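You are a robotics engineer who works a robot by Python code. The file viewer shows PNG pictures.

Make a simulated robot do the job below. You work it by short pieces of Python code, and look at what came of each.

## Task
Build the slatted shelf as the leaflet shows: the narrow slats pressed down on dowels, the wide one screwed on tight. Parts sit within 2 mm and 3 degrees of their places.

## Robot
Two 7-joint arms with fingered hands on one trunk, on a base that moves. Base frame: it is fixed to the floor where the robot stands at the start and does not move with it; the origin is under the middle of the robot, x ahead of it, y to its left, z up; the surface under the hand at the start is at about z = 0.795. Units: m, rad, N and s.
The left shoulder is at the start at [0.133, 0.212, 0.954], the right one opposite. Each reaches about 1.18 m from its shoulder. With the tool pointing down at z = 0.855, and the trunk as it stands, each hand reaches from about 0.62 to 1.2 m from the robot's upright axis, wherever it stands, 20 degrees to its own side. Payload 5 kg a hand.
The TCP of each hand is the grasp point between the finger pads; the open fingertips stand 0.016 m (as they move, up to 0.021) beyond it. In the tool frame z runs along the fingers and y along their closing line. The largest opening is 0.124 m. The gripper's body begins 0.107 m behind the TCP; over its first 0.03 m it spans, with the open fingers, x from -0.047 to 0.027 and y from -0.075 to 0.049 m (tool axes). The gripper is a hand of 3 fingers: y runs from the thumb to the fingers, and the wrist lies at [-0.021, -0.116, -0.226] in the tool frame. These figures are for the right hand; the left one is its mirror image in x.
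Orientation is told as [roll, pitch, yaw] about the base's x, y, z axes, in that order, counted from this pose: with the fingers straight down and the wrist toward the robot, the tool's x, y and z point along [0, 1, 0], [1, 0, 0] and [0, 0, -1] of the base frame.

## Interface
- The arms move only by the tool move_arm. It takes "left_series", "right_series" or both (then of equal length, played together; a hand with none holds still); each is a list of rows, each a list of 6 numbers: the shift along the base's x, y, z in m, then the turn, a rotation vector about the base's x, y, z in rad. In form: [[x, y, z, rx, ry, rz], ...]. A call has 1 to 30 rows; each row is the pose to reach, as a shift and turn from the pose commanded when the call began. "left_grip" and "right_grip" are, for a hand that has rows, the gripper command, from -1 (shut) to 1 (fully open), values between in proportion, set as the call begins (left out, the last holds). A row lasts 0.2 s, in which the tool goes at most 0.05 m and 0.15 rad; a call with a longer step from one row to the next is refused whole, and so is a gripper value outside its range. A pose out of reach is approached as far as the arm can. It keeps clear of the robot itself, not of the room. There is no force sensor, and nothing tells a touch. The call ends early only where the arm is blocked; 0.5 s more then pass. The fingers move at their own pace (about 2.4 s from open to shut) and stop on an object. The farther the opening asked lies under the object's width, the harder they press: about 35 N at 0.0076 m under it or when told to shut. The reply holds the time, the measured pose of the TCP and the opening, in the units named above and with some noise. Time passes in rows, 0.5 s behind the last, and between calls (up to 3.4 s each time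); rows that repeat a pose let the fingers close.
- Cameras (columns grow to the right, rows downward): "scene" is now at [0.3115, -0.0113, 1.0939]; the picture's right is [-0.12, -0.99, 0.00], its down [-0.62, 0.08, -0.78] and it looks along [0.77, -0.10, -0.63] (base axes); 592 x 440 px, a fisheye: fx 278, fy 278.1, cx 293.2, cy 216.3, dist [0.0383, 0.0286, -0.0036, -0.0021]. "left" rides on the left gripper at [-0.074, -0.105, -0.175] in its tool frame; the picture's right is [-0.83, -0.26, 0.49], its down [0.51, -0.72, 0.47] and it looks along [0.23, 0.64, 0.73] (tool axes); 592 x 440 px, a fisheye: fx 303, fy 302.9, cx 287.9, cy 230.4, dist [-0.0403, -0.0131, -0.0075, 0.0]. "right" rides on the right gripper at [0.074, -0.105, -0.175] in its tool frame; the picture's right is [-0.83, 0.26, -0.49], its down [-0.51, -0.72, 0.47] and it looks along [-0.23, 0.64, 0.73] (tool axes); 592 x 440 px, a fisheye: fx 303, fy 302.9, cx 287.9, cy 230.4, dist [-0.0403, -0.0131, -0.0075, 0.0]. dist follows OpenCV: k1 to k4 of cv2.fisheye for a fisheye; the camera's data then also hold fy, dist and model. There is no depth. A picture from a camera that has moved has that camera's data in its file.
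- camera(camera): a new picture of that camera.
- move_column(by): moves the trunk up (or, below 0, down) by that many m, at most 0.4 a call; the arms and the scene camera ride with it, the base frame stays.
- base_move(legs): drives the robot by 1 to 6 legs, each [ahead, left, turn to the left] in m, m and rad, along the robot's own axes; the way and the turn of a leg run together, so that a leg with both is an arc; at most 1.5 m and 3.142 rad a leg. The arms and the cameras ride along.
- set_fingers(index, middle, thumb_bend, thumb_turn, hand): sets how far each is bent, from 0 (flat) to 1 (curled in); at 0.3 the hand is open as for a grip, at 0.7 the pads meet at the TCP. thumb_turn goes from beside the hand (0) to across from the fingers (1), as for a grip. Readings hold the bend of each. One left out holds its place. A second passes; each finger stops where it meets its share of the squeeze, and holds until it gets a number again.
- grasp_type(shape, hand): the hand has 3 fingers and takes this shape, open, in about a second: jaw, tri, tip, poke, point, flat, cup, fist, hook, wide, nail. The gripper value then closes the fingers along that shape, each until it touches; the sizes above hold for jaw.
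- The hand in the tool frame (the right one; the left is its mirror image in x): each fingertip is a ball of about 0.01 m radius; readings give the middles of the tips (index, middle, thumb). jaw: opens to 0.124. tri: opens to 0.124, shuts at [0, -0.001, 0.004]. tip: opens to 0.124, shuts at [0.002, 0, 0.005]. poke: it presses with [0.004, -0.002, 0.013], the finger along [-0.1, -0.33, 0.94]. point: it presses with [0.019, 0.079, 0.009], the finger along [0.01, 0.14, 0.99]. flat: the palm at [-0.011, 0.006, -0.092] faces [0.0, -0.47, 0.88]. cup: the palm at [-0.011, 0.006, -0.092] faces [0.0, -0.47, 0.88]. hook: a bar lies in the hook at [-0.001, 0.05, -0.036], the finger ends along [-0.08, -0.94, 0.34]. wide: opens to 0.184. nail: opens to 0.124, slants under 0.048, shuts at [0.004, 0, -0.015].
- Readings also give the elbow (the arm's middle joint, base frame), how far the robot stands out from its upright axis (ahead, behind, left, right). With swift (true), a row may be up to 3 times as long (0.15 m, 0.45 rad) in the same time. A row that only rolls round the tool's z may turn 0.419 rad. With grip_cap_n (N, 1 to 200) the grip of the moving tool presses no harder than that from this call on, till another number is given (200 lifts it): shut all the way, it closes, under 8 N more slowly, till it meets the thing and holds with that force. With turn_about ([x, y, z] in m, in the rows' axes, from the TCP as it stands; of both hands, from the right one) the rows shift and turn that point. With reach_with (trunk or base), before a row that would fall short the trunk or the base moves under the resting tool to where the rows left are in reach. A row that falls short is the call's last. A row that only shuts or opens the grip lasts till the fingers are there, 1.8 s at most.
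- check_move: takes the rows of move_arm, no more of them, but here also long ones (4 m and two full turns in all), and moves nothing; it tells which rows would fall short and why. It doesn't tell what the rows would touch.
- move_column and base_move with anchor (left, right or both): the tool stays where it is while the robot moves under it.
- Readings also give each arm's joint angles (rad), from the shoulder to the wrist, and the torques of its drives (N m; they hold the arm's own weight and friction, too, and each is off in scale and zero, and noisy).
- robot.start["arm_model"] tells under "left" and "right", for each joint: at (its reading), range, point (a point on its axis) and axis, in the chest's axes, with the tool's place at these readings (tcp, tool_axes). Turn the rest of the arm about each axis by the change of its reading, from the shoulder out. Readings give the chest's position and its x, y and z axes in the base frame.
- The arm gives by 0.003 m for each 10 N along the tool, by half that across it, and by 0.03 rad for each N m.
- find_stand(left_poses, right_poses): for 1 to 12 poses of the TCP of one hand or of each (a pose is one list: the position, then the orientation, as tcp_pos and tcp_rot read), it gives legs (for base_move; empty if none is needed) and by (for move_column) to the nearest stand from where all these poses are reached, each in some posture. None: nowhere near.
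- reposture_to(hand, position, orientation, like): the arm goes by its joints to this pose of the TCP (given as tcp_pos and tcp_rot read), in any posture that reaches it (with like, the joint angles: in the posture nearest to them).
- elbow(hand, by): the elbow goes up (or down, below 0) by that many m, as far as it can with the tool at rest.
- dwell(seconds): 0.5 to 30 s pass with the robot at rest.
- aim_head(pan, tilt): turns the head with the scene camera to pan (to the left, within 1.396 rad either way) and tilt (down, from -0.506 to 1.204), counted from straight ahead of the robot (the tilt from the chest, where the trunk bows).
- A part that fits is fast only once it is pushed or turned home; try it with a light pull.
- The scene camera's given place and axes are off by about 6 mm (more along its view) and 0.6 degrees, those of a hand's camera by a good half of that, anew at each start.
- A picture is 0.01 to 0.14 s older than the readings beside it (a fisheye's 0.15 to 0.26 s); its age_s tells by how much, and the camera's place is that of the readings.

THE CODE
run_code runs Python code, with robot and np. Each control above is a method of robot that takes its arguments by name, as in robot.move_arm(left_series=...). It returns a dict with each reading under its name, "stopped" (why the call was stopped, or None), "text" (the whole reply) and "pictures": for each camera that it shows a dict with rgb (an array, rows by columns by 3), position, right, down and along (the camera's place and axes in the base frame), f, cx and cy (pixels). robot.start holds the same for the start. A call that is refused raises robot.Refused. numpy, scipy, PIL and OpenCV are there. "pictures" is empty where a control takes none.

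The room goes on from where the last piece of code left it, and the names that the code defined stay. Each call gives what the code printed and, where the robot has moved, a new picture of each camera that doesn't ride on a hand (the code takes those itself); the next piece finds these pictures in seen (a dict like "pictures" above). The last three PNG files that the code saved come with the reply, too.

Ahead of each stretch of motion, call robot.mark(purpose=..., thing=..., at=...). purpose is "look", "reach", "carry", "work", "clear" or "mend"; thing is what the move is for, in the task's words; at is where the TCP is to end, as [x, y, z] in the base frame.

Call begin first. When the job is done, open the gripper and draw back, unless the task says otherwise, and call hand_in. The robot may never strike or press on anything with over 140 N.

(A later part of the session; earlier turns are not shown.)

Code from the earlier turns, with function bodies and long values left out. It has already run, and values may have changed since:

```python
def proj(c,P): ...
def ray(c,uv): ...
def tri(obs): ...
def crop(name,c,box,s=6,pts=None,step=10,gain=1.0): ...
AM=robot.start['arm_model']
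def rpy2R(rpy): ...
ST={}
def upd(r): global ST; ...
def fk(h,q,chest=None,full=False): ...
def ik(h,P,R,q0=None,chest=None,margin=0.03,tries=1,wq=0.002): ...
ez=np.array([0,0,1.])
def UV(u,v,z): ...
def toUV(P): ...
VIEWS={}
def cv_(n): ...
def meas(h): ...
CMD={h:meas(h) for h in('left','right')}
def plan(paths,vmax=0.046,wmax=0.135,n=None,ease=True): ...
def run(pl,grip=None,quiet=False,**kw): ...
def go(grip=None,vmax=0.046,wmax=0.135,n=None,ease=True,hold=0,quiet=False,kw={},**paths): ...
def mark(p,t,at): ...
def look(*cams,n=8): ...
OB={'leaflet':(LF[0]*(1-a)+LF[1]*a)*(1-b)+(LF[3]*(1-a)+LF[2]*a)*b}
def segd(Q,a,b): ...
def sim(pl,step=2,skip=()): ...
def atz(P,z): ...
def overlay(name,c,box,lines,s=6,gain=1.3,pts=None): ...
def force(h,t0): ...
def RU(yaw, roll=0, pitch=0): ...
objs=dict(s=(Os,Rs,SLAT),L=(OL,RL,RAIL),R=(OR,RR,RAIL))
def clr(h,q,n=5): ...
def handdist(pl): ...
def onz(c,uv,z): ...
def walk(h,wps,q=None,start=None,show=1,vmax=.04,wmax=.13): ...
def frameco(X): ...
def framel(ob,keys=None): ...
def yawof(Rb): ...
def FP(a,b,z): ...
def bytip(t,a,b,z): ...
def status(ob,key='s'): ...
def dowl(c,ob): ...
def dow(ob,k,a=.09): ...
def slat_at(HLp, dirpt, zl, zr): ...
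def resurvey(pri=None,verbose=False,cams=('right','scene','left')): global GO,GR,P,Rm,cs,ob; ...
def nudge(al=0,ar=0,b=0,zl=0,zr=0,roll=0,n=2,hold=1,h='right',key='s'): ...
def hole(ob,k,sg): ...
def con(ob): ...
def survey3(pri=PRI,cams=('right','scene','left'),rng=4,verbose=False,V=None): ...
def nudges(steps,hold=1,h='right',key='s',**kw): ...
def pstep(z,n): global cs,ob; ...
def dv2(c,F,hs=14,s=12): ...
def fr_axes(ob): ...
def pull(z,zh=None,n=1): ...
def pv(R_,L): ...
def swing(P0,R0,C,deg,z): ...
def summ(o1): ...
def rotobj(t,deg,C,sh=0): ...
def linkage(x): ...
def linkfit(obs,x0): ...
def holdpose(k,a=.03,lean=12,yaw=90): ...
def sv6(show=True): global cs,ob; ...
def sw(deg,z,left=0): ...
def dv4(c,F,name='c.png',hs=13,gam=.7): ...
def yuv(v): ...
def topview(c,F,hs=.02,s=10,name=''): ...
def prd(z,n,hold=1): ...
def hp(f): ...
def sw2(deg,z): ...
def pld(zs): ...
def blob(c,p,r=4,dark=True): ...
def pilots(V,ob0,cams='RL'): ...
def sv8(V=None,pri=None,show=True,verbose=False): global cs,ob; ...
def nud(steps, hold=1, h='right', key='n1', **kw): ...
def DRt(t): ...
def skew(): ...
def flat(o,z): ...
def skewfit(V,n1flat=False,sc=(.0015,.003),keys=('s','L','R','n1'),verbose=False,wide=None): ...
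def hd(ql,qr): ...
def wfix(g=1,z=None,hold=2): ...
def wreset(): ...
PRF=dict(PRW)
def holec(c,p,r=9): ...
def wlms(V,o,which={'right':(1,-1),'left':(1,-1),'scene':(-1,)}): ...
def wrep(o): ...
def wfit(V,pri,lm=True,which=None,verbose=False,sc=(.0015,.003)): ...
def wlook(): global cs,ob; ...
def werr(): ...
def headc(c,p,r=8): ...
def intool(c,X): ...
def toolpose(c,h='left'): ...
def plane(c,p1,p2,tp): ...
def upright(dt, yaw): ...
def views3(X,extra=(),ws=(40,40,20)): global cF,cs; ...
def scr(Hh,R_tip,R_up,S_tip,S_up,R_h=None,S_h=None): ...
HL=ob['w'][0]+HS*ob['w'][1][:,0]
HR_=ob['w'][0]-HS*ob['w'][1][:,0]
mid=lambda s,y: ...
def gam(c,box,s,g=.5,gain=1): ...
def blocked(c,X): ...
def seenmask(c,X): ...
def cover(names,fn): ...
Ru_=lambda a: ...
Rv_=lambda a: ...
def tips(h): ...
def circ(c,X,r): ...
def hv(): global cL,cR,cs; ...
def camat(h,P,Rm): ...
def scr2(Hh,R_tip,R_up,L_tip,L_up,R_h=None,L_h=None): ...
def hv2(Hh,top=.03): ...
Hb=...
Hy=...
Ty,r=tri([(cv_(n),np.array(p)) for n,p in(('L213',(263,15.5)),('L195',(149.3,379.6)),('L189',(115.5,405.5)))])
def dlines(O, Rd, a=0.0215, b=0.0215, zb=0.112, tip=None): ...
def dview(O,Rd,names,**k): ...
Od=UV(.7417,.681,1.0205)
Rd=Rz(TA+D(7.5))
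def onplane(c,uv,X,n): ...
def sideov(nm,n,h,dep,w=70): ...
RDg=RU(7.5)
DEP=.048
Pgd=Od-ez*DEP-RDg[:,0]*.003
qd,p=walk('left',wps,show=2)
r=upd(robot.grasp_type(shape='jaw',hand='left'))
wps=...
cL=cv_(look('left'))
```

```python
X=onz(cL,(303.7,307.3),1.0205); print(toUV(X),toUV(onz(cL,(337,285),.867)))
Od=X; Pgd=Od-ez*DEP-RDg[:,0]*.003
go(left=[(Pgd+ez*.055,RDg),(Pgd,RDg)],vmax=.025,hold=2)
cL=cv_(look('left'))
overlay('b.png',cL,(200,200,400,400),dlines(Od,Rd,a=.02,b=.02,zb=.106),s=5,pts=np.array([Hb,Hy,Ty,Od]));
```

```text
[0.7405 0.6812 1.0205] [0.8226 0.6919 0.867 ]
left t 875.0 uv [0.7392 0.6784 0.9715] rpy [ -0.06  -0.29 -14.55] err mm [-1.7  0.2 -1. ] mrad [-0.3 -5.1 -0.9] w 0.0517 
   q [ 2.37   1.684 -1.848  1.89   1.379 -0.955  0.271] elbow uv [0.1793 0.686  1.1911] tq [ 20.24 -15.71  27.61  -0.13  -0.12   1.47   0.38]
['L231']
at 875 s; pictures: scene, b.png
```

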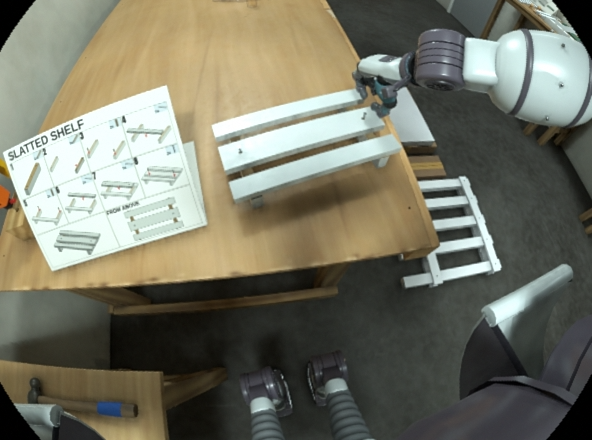

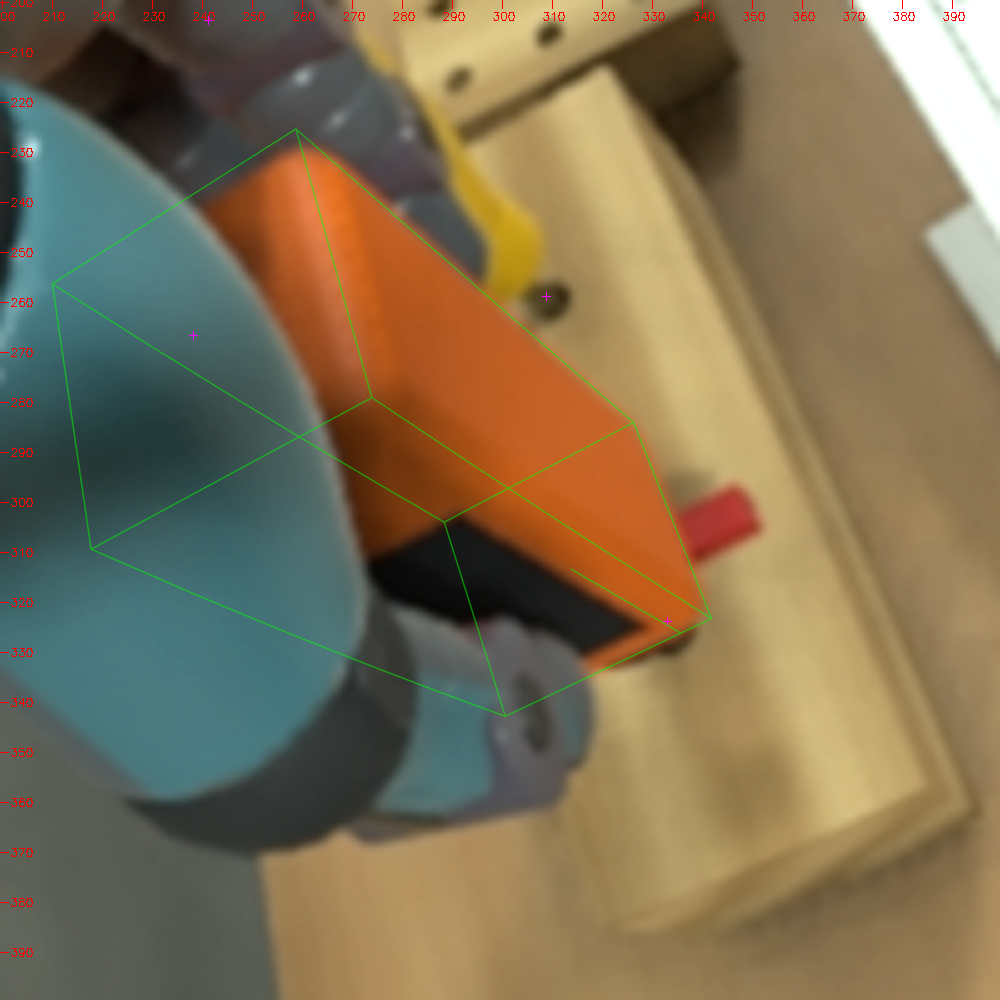

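```python
P0,R0=CMD['left']
run({'left':[(P0+UV(.0012,0,0),R0)]*5},{'left':-1})
print(ST['left_fingertips'],ST['left_bend'])
cL=cv_(look('left'))
overlay('b.png',cL,(200,200,400,400),dlines(Od,Rd,a=.02,b=.02,zb=.106),s=5,pts=np.array([Hb,Hy,Ty,Od]));
```

```text
left t 876.5 uv [0.741  0.6792 0.9707] rpy [ -0.06  -0.17 -14.55] err mm [-1.1  1.  -1.8] mrad [-0.6 -3.1 -0.9] w 0.0342 
   q [ 2.368  1.681 -1.848  1.887  1.382 -0.951  0.269] elbow uv [0.1779 0.6879 1.1908] tq [ 21.8  -14.88  29.38  -0.03  -0.02   1.51   0.36]
[[-0.0078, 0.0271, 0.0047], [0.016, 0.0276, 0.0041], [-0.0005, -0.028, 0.002]] [0.59, 0.59, 0.58, 1.0]
['L232']
at 876 s; pictures: scene, b.png
```

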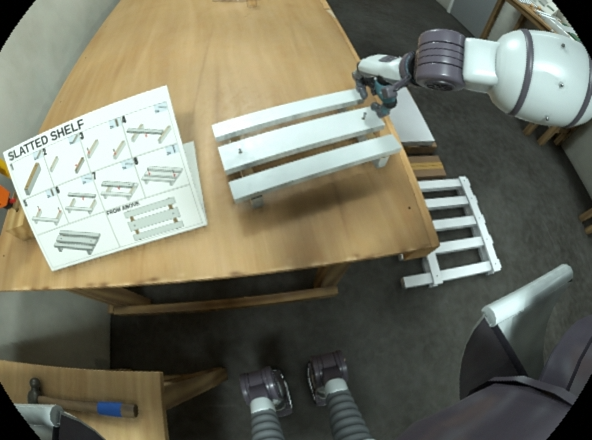

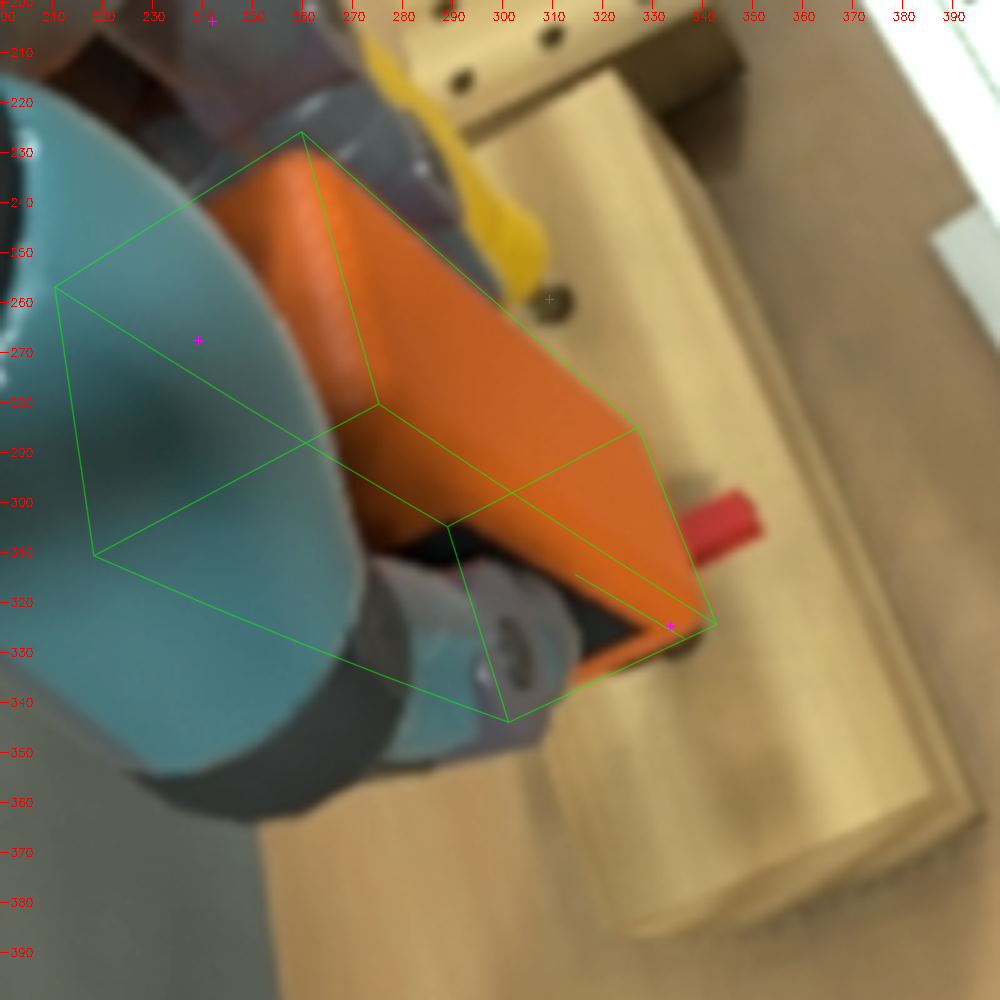

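```python
PRET=meas('left'); CRET=CMD['left']; qRET=np.array(ST['left_joint angles']); LRET='L232'
P0,R0=CMD['left']; mark('carry','electric screwdriver to the left screw',HL+ez*.2)
t0L=np.array(ST['left_joint torques'])
run({'left':[(P0+ez*z,R0) for z in(.004,.011,.02,.031,.044,.058,.072,.083,.088,.088,.088)]})
cL=cv_(look('left')); P,Rm=meas('left'); print(force('left',t0L))
crop('a.png',cL,(280,230,420,370),7,gain=1.3,pts=proj(cL,np.array([Hb,Hy])));
```

```text
left t 879.0 uv [0.744  0.6782 1.0613] rpy [ -0.06  -0.17 -14.55] err mm [1.9 0.  0.8] mrad [-0.6 -3.1 -0.9] w 0.0334 
   q [ 2.403  1.655 -1.693  1.868  1.452 -1.131  0.246] elbow uv [0.1895 0.692  1.2031] tq [ 24.86 -17.35  30.5   -0.31  -0.16   1.75   0.4 ]
['L233']
[-0.6 -0.  -3.1]
at 879 s; pictures: scene, a.png
```

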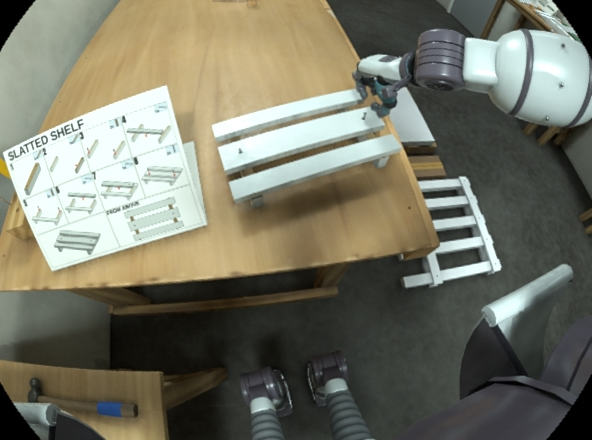

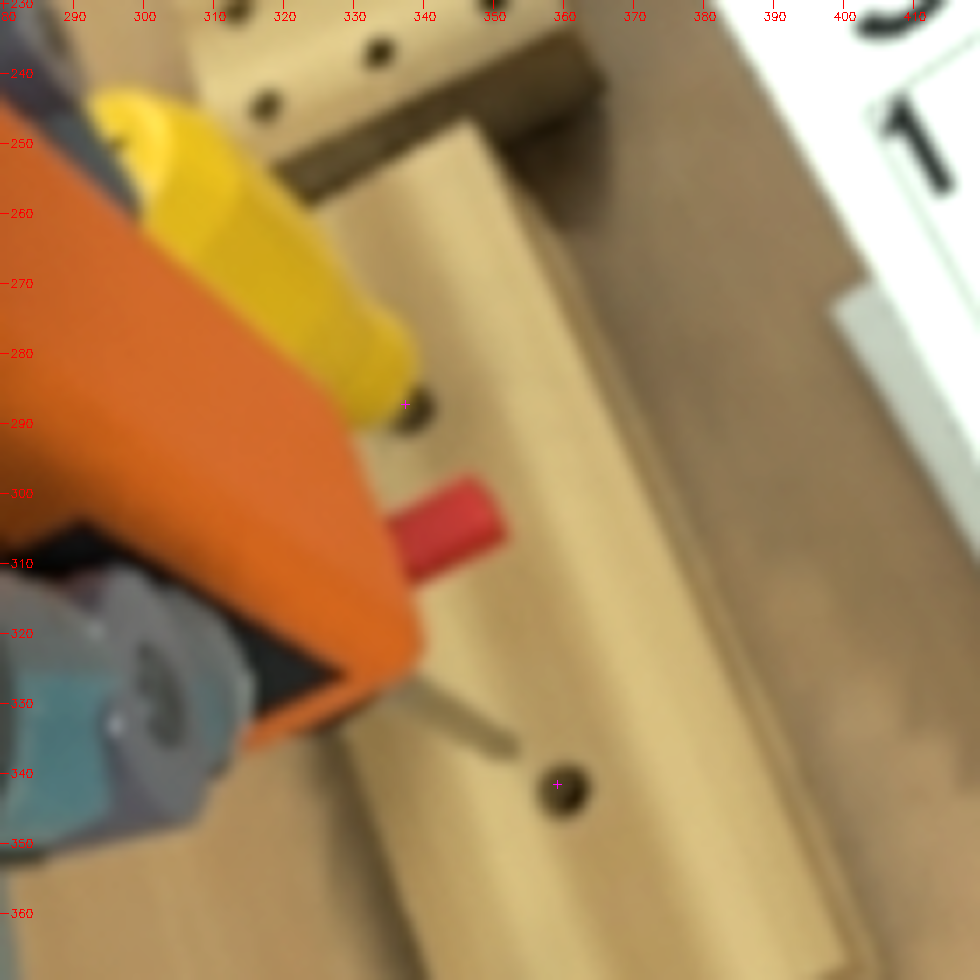

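```python
Hb2=onz(cL,(360.2,342.5),.867); print('hole now',toUV(Hb2))
cG=cv_('L232'); print('hole at grasp',toUV(onz(cG,(334.5,327),.867)))
A0=(Od-PRET[0])@PRET[1]; A1=(Hb2-PRET[0])@PRET[1]; print(A0,A1)
for z in np.arange(.13,.19,.01):
    X=A0+(A1-A0)*(z-A0[2])/(A1[2]-A0[2]); print(round(z,3),np.round(proj(cL,(P+Rm@X)[None])[0],1),np.round(X*1e3,1))
r_=ray(cL,np.array([353.3,337.]))@Rm; o_=(np.array(cL['position'])-P)@Rm
for z in(.15,.16,.17): print(np.round((o_+r_*(z-o_[2])/r_[2])*1e3,1))
print(toUV(objs['w'][0]),objs['w'][2],toUV(objs['s'][0]),objs['s'][2])
```

```text
hole now [0.7401 0.6804 0.867 ]
hole at grasp [0.7392 0.681  0.867 ]
[ 0.002  -0.0001 -0.0498] [ 0.0014 -0.0011  0.1037]
0.13 [343.9 330.8] [  1.3  -1.3 130. ]
0.14 [346.9 332.5] [  1.3  -1.4 140. ]
0.15 [349.8 334.1] [  1.3  -1.4 150. ]
0.16 [352.5 335.6] [  1.2  -1.5 160. ]
0.17 [355.1 337. ] [  1.2  -1.6 170. ]
0.18 [357.5 338.4] [  1.1  -1.6 180. ]
[ -1.3  -6.5 150. ]
[  0.9  -3.5 160. ]
[  3.1  -0.5 170. ]
[ 0.8468 -0.0845  0.8529] [array([[-0.186 , -0.0353,  0.    ],
       [-0.1765, -0.0353,  0.    ],
       [-0.1669, -0.0353,  0.    ],
       ...,
       [ 0.2   ,  0.0194, -0.018 ],
       [ 0.2   , -0.0353, -0.0045],
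       [ 0.2   ,  0.0353, -0.0045]], shape=(184, 3)), array([[1., 0., 0.],
       [1., 0., 0.],
       [1., 0., 0.],
       ...,
       [0., 1., 0.],
       [0., 0., 1.],
       [0., 0., 1.]], shape=(184, 3)), array([[ 0., -1.,  0.],
       [ 0., -1.,  0.],
       [ 0., -1.,  0.],
       ...,
       [ 1.,  0.,  0.],
       [ 1.,  0.,  0.],
       [ 1.,  0.,  0.]], shape=(184, 3)), array([[ 0.,  0.,  1.],
       [ 0.,  0.,  1.],
       [ 0.,  0.,  1.],
       ...,
       [ 0.,  0., -1.],
       [ 0., -1.,  0.],
       [ 0.,  1.,  0.]], shape=(184, 3))] [ 0.9348 -0.0627  0.8529] [array([[-0.186 , -0.0228,  0.    ],
       [-0.1765, -0.0228,  0.    ],
       [-0.1669, -0.0228,  0.    ],
       ...,
       [ 0.2   ,  0.0125, -0.018 ],
       [ 0.2   , -0.0228, -0.0045],
       [ 0.2   ,  0.0228, -0.0045]], shape=(180, 3)), array([[1., 0., 0.],
       [1., 0., 0.],
       [1., 0., 0.],
       ...,
       [0., 1., 0.],
       [0., 0., 1.],
       [0., 0., 1.]], shape=(180, 3)), array([[ 0., -1.,  0.],
       [ 0., -1.,  0.],
       [ 0., -1.,  0.],
       ...,
       [ 1.,  0.,  0.],
       [ 1.,  0.,  0.],
       [ 1.,  0.,  0.]], shape=(180, 3)), array([[ 0.,  0.,  1.],
       [ 0.,  0.,  1.],
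       [ 0.,  0.,  1.],
       ...,
       [ 0.,  0., -1.],
       [ 0., -1.,  0.],
       [ 0.,  1.,  0.]], shape=(180, 3))]
at 879 s; pictures: none, as the robot has not moved
```

```python
BT=np.array([.0018,-.0022,.165])
def dclear(P,Rm):
    segs=[(P+Rm@BT,P+Rm@(BT*.5),.004),(P+Rm@(BT*.5),P-Rm[:,2]*.05,.032)]
    return min((segd(OB[o],a,b)-r,o) for a,b,r in segs for o in('leaflet','yellow','wall'))
RS=RU(-28); HeadL=HL+ez*.0195
PsL=HeadL+ez*.018-RS@BT
WC=objs['w'][0].copy(); RH=RU(58); PH=atz(WC,.8529+.0146)
wL=[(UV(.735,.665,1.135),RU(6)),(UV(.725,.56,1.17),RU(0)),(UV(.745,.27,1.15),RU(-17)),(PsL+UV(-.012,.025,.03),RU(-27)),(PsL,RS)]
wR=[(UV(.882,-.225,.925),RU(24,-4,-3)),(UV(.86,-.14,.92),RU(46)),(PH+ez*.012,RH)]
pl=plan({'left':wL,'right':wR},vmax=.04); print(len(pl['left']))
print(['%.0f %s'%(dclear(*p)[0]*1e3,dclear(*p)[1][:2]) for p in pl['left']]); sim(pl,3,skip=('orange',)); ql,qr=handdist(pl)
cs=[VIEWS['R229'],VIEWS['L233']]
c=camat('right',PH,RH); print(proj(c,HeadL[None]),toUV(c['position']-HeadL))
```

```text
20
['39 ye', '55 ye', '56 le', '41 le', '48 le', '54 le', '58 le', '62 le', '64 le', '65 le', '65 le', '63 le', '59 le', '52 le', '43 le', '35 le', '54 le', '75 le', '84 le', '89 le']
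left ['83 elb/wa', '82 elb/wa', '83 elb/wa', '96 elb/wa', '111 fing/le', '117 fing/le', '125 fing/le'] 
  q [ 2.3163  0.7498 -1.6467  2.2092  1.2342 -1.1275  0.9677] elbow [0.5789 0.5566 1.2896]
right ['375 fing/le', '350 fing/le', '319 fing/le', '287 fing/le', '252 fing/le', '220 fing/le', '210 fing/le'] 
  q [ 2.3543  1.0301 -2.1354  2.1291  1.3141 -0.5865  0.3086] elbow [ 0.6176 -0.5648  1.2607]
['283 upper/upper', '283 upper/upper', '283 upper/upper', '283 upper/upper', '283 upper/upper', '283 upper/upper', '283 upper/upper', '283 upper/upper', '283 upper/upper', '283 upper/upper', '283 upper/upper', '283 upper/upper', '283 upper/upper', '283 upper/upper', '245 fing/fing', '199 fing/fing', '153 fing/fing', '110 fing/fing', '80 fing/fing', '66 fing/fing']
[[221.723  126.5878]] [-0.0807 -0.1999  0.1697]
at 879 s; pictures: none, as the robot has not moved
```

```python
mark('reach','wide slat (to hold it down)',PH)
r=upd(robot.grasp_type(shape='jaw',hand='right')); print(r['stopped'])
mark('carry','electric screwdriver to the left screw',PsL)
for h in pl: pl[h]+=[pl[h][-1]]*2
run(pl,{'right':-1},grip_cap_n=200)
cs=look('right','left','scene'); cF,oF=jfit2(cs,{k:objs[k] for k in PRF},PRF,[],rng=3,its=3,sc=(.0015,.003),verbose=False,con=con); print(wrep(oF))
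def bv(Hh,top=.0195,ws=(30,30,16),g=(1.3,1.3,1.)):
    ring=Hh+.004*np.array([[np.cos(t),np.sin(t),0] for t in np.linspace(0,6.3,30)]); P,Rm=meas('left'); tp=P+Rm@BT
    for c,nm,w,gg in zip(cF,'abc',ws,g):
        m=proj(c,((Hh+tp)/2)[None])[0].round().astype(int); overlay(nm+'.png',c,(m[0]-w,m[1]-w,m[0]+w,m[1]+w),[np.array([Hh,Hh+ez*top]),ring],s=900//(2*w),gain=gg,pts=np.array([tp,tp-Rm[:,2]*.03]))
bv(HL,ws=(36,30,20))
```

```text
None
left t 884.9 uv [0.8114 0.0626 1.0541] rpy [ -0.23  -0.17 -49.9 ] err mm [-0.  -0.6 -1.3] mrad [-4.9 -0.8  1.7] w 0.0325 
   q [ 2.356  0.749 -1.688  2.213  1.241 -1.098  0.986] elbow uv [0.5777 0.5546 1.3027] tq [50.38 -2.8  27.79 -4.1  -1.14  1.32  0.37]
right t 884.9 uv [ 0.8466 -0.0841  0.8785] rpy [ 0.11  0.23 35.87] err mm [-0.2  0.4 -1. ] mrad [-2.3  3.8 -2.3] w 0.0448 
   q [ 2.365  1.028 -2.143  2.129  1.318 -0.586  0.312] elbow uv [ 0.6203 -0.5643  1.2614] tq [23.96 -7.75 13.07  0.32  0.04  1.78  0.27]
['R234', 'L234', 'S234']
 L [-0.   0.1  0. ] R [-0.3  0.1 -0. ] skew 0.20
at 888 s; pictures: scene, a.png, b.png, c.png
```

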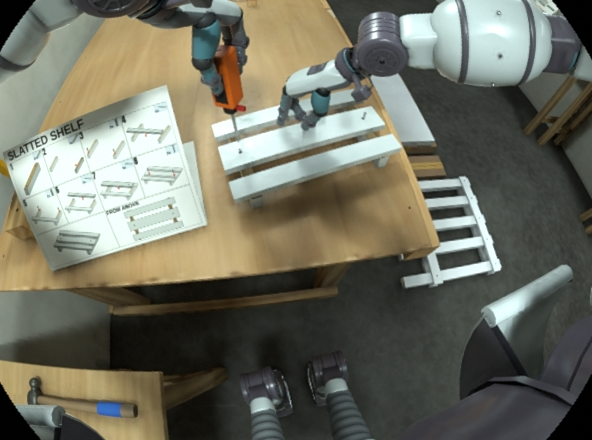

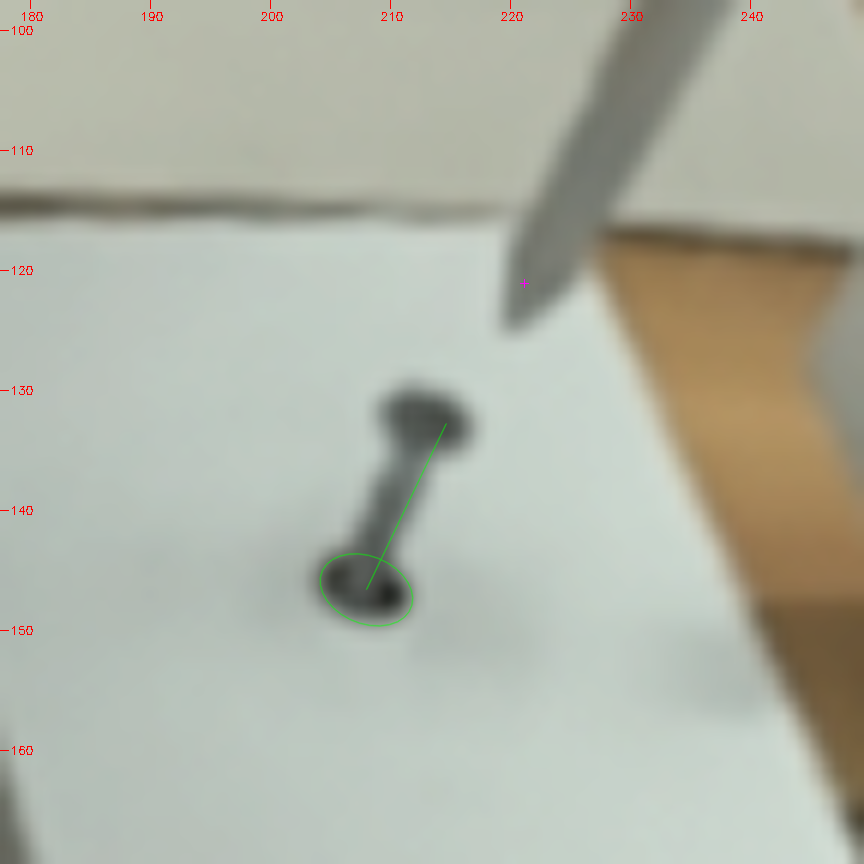

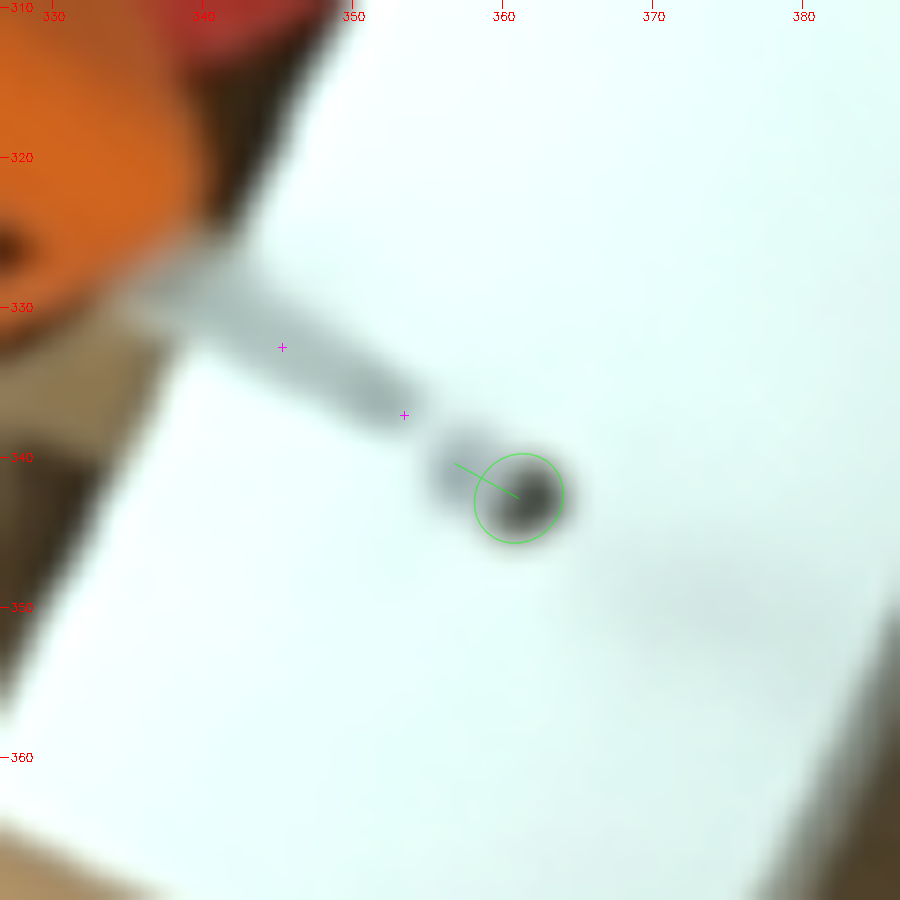

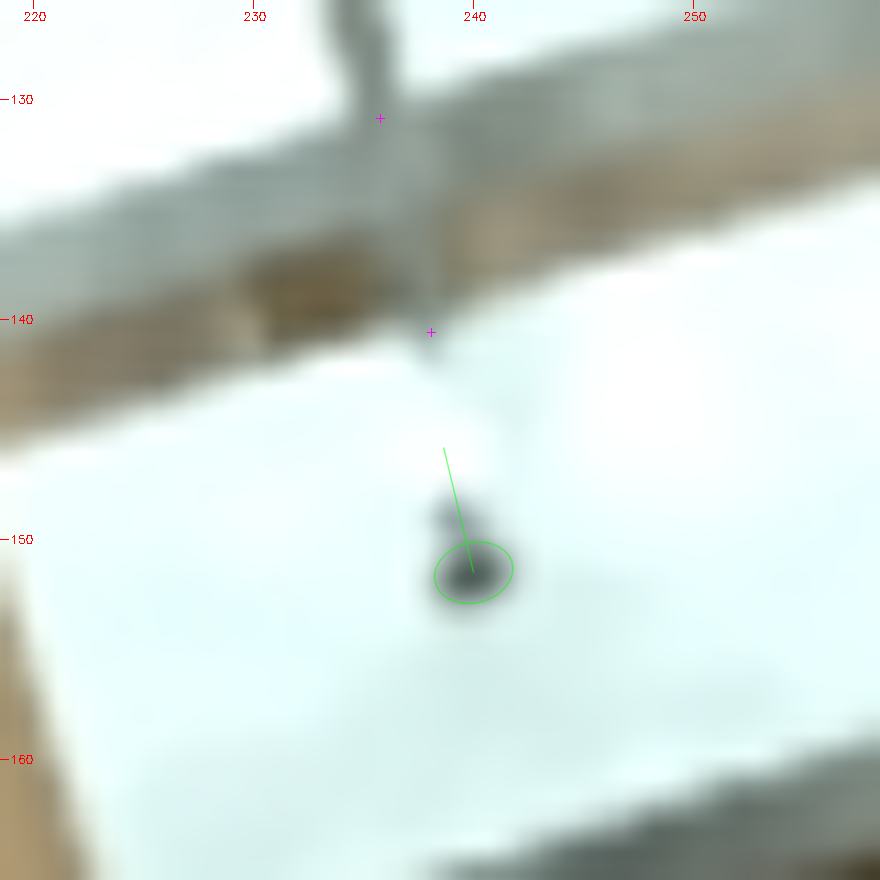

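```python
r=robot.camera(camera='scene'); print({k:r.get(k) for k in('clock','right_width','right_fingertips','left_width')})
T,res=tri([(cF[0],np.array([220.0,125.2])),(cF[1],np.array([354,337.3]))]); print('tip',toUV(T-HL)*1e3,res,proj(cF[2],T[None]))
Hd,res=tri([(cF[0],np.array([213,132.3])),(cF[1],np.array([357.6,340.7]))]); print('head',toUV(Hd-HL)*1e3,res,proj(cF[2],Hd[None]))
H0,res=tri([(cF[0],np.array([207.8,146.3])),(cF[1],np.array([361.4,342.8]))]); print('hole',toUV(H0-HL)*1e3,res)
P,Rm=meas('left'); print((T-P)@Rm)
overlay('a.png',cF[0],(170,0,330,160),[np.array([T+ez*z for z in np.linspace(0,.2,12)])],s=6,gain=1.2)
overlay('b.png',cF[2],(200,30,280,160),[np.array([T+ez*z for z in np.linspace(0,.22,12)])],s=7,gain=1.1)
```

```text
{'clock': None, 'right_width': None, 'right_fingertips': None, 'left_width': None}
tip [ 1.0465 -1.4488 31.222 ] [array([ 0.3, -0. ]), array([0.1, 0.1])] [[238.4795 141.8346]]
head [-1.6237 -0.3224 20.1296] [array([ 0.3, -0. ]), array([0.2, 0.1])] [[238.7797 146.201 ]]
hole [-0.5337 -0.2041  0.5902] [array([-0.1,  0. ]), array([-0., -0.])]
[ 0.0023 -0.0014  0.1699]
at 890 s; pictures: a.png, b.png
```

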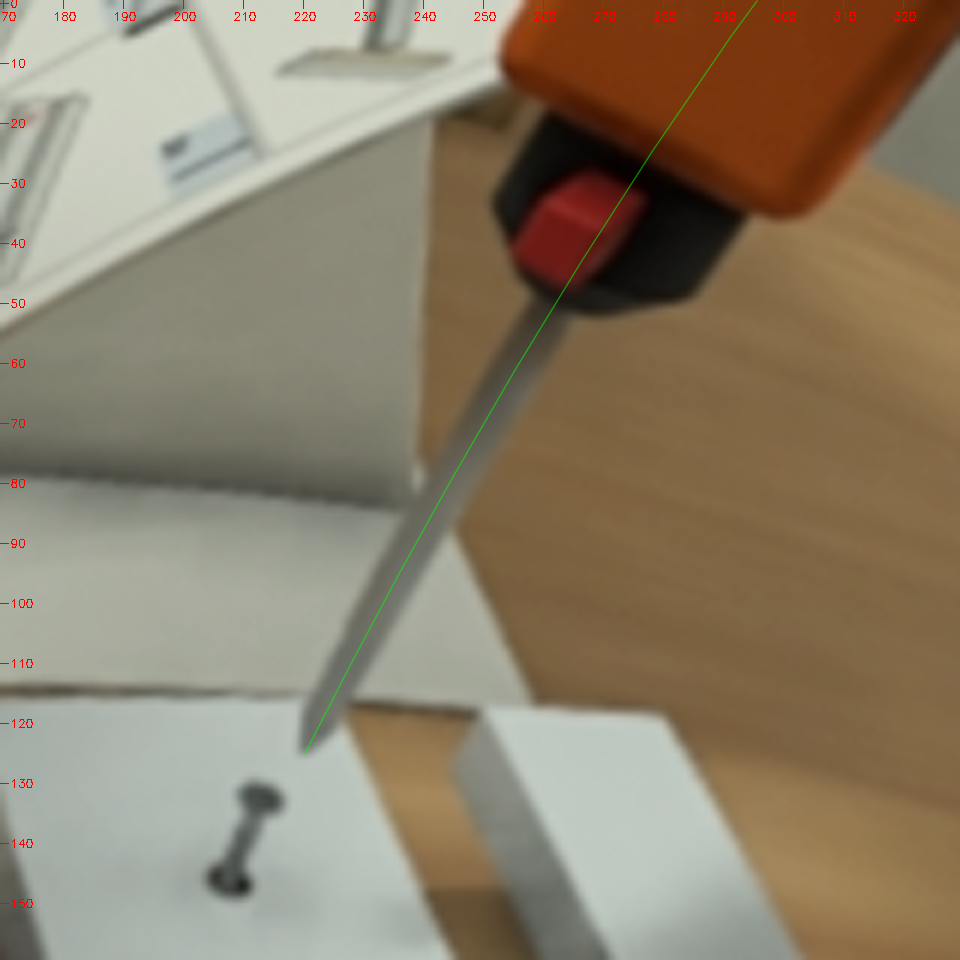

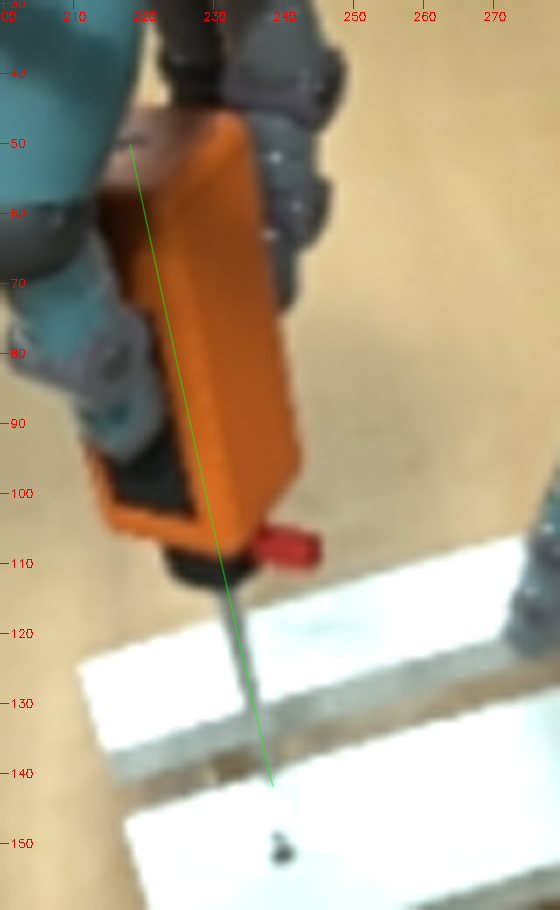

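```python
BT=np.array([.0023,-.0014,.170])
mark('work','wide slat (held down)',PH)
P0,R0=CMD['right']
run({'right':[(P0-ez*z,R0) for z in(.003,.006,.008)]},grip_cap_n=200); print(ST['right_fingertips'])
t0R=np.array(ST['right_joint torques'])
if ST['right_width']<.004:
    run({'right':[(atz(P0,z),R0) for z in(.869,.866,.863,.860,.860)]}); print(force('right',t0R))
cs=look('right','left','scene'); cF,oF=jfit2(cs,{k:objs[k] for k in PRF},PRF,[],rng=3,its=3,sc=(.0015,.003),verbose=False,con=con); print(wrep(oF))
bv(HL,ws=(36,30,20))
```

```text
right t 890.7 uv [ 0.8463 -0.0822  0.8709] rpy [ 0.11  0.23 35.87] err mm [-0.5  2.2 -0.6] mrad [-2.3  3.8 -2.3] w 0.0258 
   q [ 2.347  1.023 -2.142  2.126  1.299 -0.579  0.325] elbow uv [ 0.6213 -0.5635  1.2559] tq [23.89 -8.71 12.63  0.46 -0.06  1.9   0.13]
[[0.008, 0.0384, 0.0104], [-0.0146, -0.0047, -0.0009], [0.0036, 0.0199, -0.0084]]
['R235', 'L235', 'S235']
 L [ 0. -0. -0.] R [-0.3 -0.  -0. ] skew 0.19
at 892 s; pictures: scene, a.png, b.png, c.png
```

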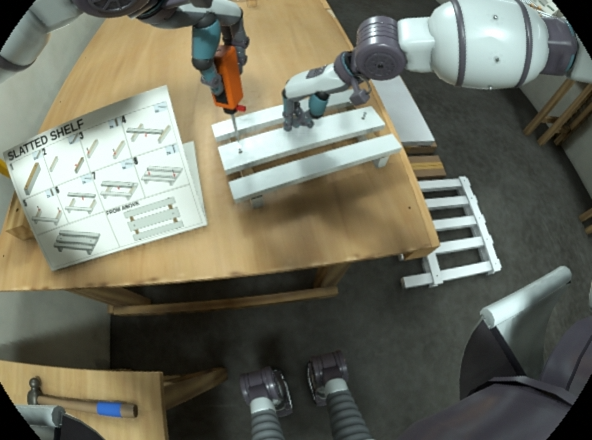

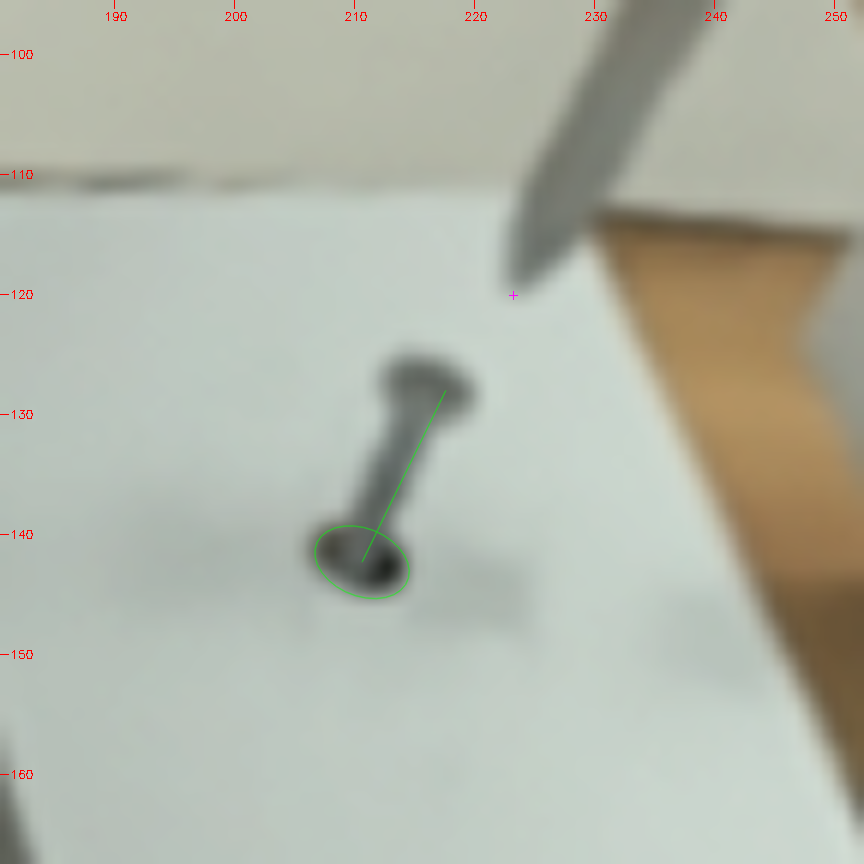

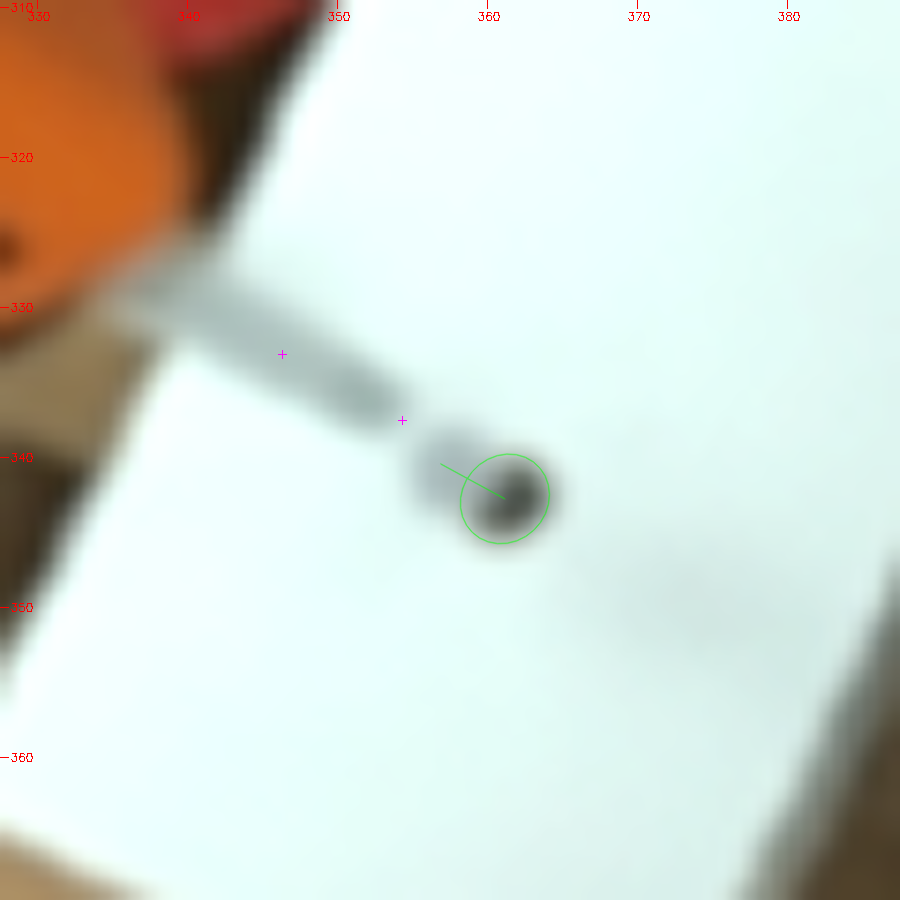

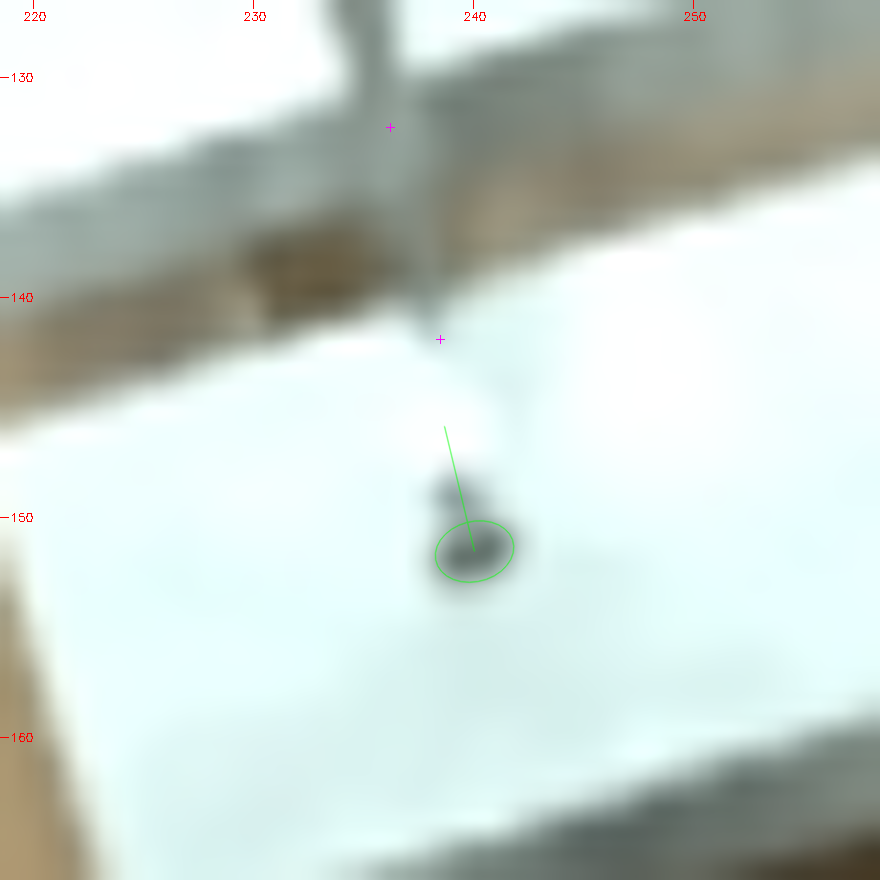

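```python
P0,R0=CMD['right']; mark('mend','right fingers (shut unevenly)',P0+ez*.011)
run({'right':[(P0+ez*z,R0) for z in(.005,.010,.011,.011)]},{'right':2*.045/.124-1},grip_cap_n=200); print(ST['right_fingertips'])
run({'right':[CMD['right']]},{'right':-1}); print(ST['right_fingertips'])
```

```text
right t 892.8 uv [ 0.8479 -0.0843  0.8825] rpy [ 0.11  0.23 35.87] err mm [1.1 0.2 0. ] mrad [-2.3  3.8 -2.3] w 0.0432 
   q [ 2.361  1.028 -2.135  2.131  1.323 -0.593  0.309] elbow uv [ 0.6206 -0.5651  1.259 ] tq [23.16 -8.85 12.98 -0.42 -0.04  1.72  0.15]
[[0.008, 0.0318, 0.005], [-0.0155, 0.0319, 0.0051], [-0.0002, -0.0325, 0.0044]]
right t 894.9 uv [ 0.8478 -0.0842  0.8824] rpy [ 0.11  0.23 35.87] err mm [ 1.   0.2 -0.1] mrad [-2.3  3.8 -2.3] w 0.0002 
   q [ 2.361  1.028 -2.135  2.131  1.323 -0.593  0.309] elbow uv [ 0.6206 -0.5651  1.259 ] tq [23.95 -8.1  12.71  0.48  0.02  1.84  0.07]
[[0.0076, 0.0063, 0.0048], [-0.0149, 0.0051, 0.0023], [-0.0008, -0.0063, 0.0029]]
at 895 s; pictures: scene
```

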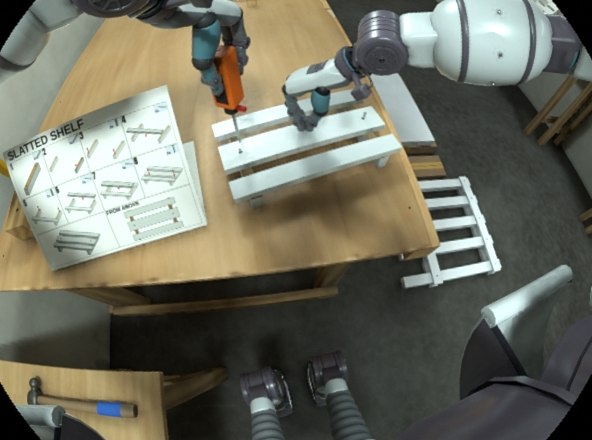

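```python
t0R=np.array(ST['right_joint torques']); P0,R0=CMD['right']; PL0,RL0=CMD['left']
dl=Hd-T+ez*.002; mark('work','left screw (bit set on, slat held down)',PL0+dl)
zs=(.876,.871,.868,.866,.863,.860,.860,.860); fs=(.2,.5,.8,1,1,1,1,1)
run({'right':[(atz(P0,z),R0) for z in zs],'left':[(PL0+dl*f,RL0) for f in fs]}); print(force('right',t0R))
cs=look('right','left','scene'); cF,oF=jfit2(cs,{k:objs[k] for k in PRF},PRF,[],rng=3,its=3,sc=(.0015,.003),verbose=False,con=con); print(wrep(oF))
bv(HL,ws=(22,18,14))
```

```text
right t 897.2 uv [ 0.847  -0.0825  0.8687] rpy [ 0.29 -0.34 35.87] err mm [0.2 1.9 8.7] mrad [ 7.7  1.1 -2.3] w 0.0002 
   q [ 2.328  1.023 -2.14   2.117  1.29  -0.564  0.321] elbow uv [ 0.6231 -0.5634  1.2552] tq [17.46 -8.34  7.07  0.74 -0.22 -0.8  -0.23]
left t 897.2 uv [0.808  0.0636 1.0459] rpy [ -0.11  -0.17 -49.9 ] err mm [-0.8 -0.8 -0.4] mrad [-3.2 -1.7  1.7] w 0.0312 
   q [ 2.335  0.752 -1.698  2.22   1.213 -1.091  0.995] elbow uv [0.5735 0.5558 1.2985] tq [50.23 -3.51 27.15 -4.08 -0.99  1.24  0.34]
[ 2.3  4.7 10. ]
['R236', 'L236', 'S236']
 L [0.2 0.3 0. ] R [-0.2  0.3 -0. ] skew 0.16
at 897 s; pictures: scene, a.png, b.png, c.png
```

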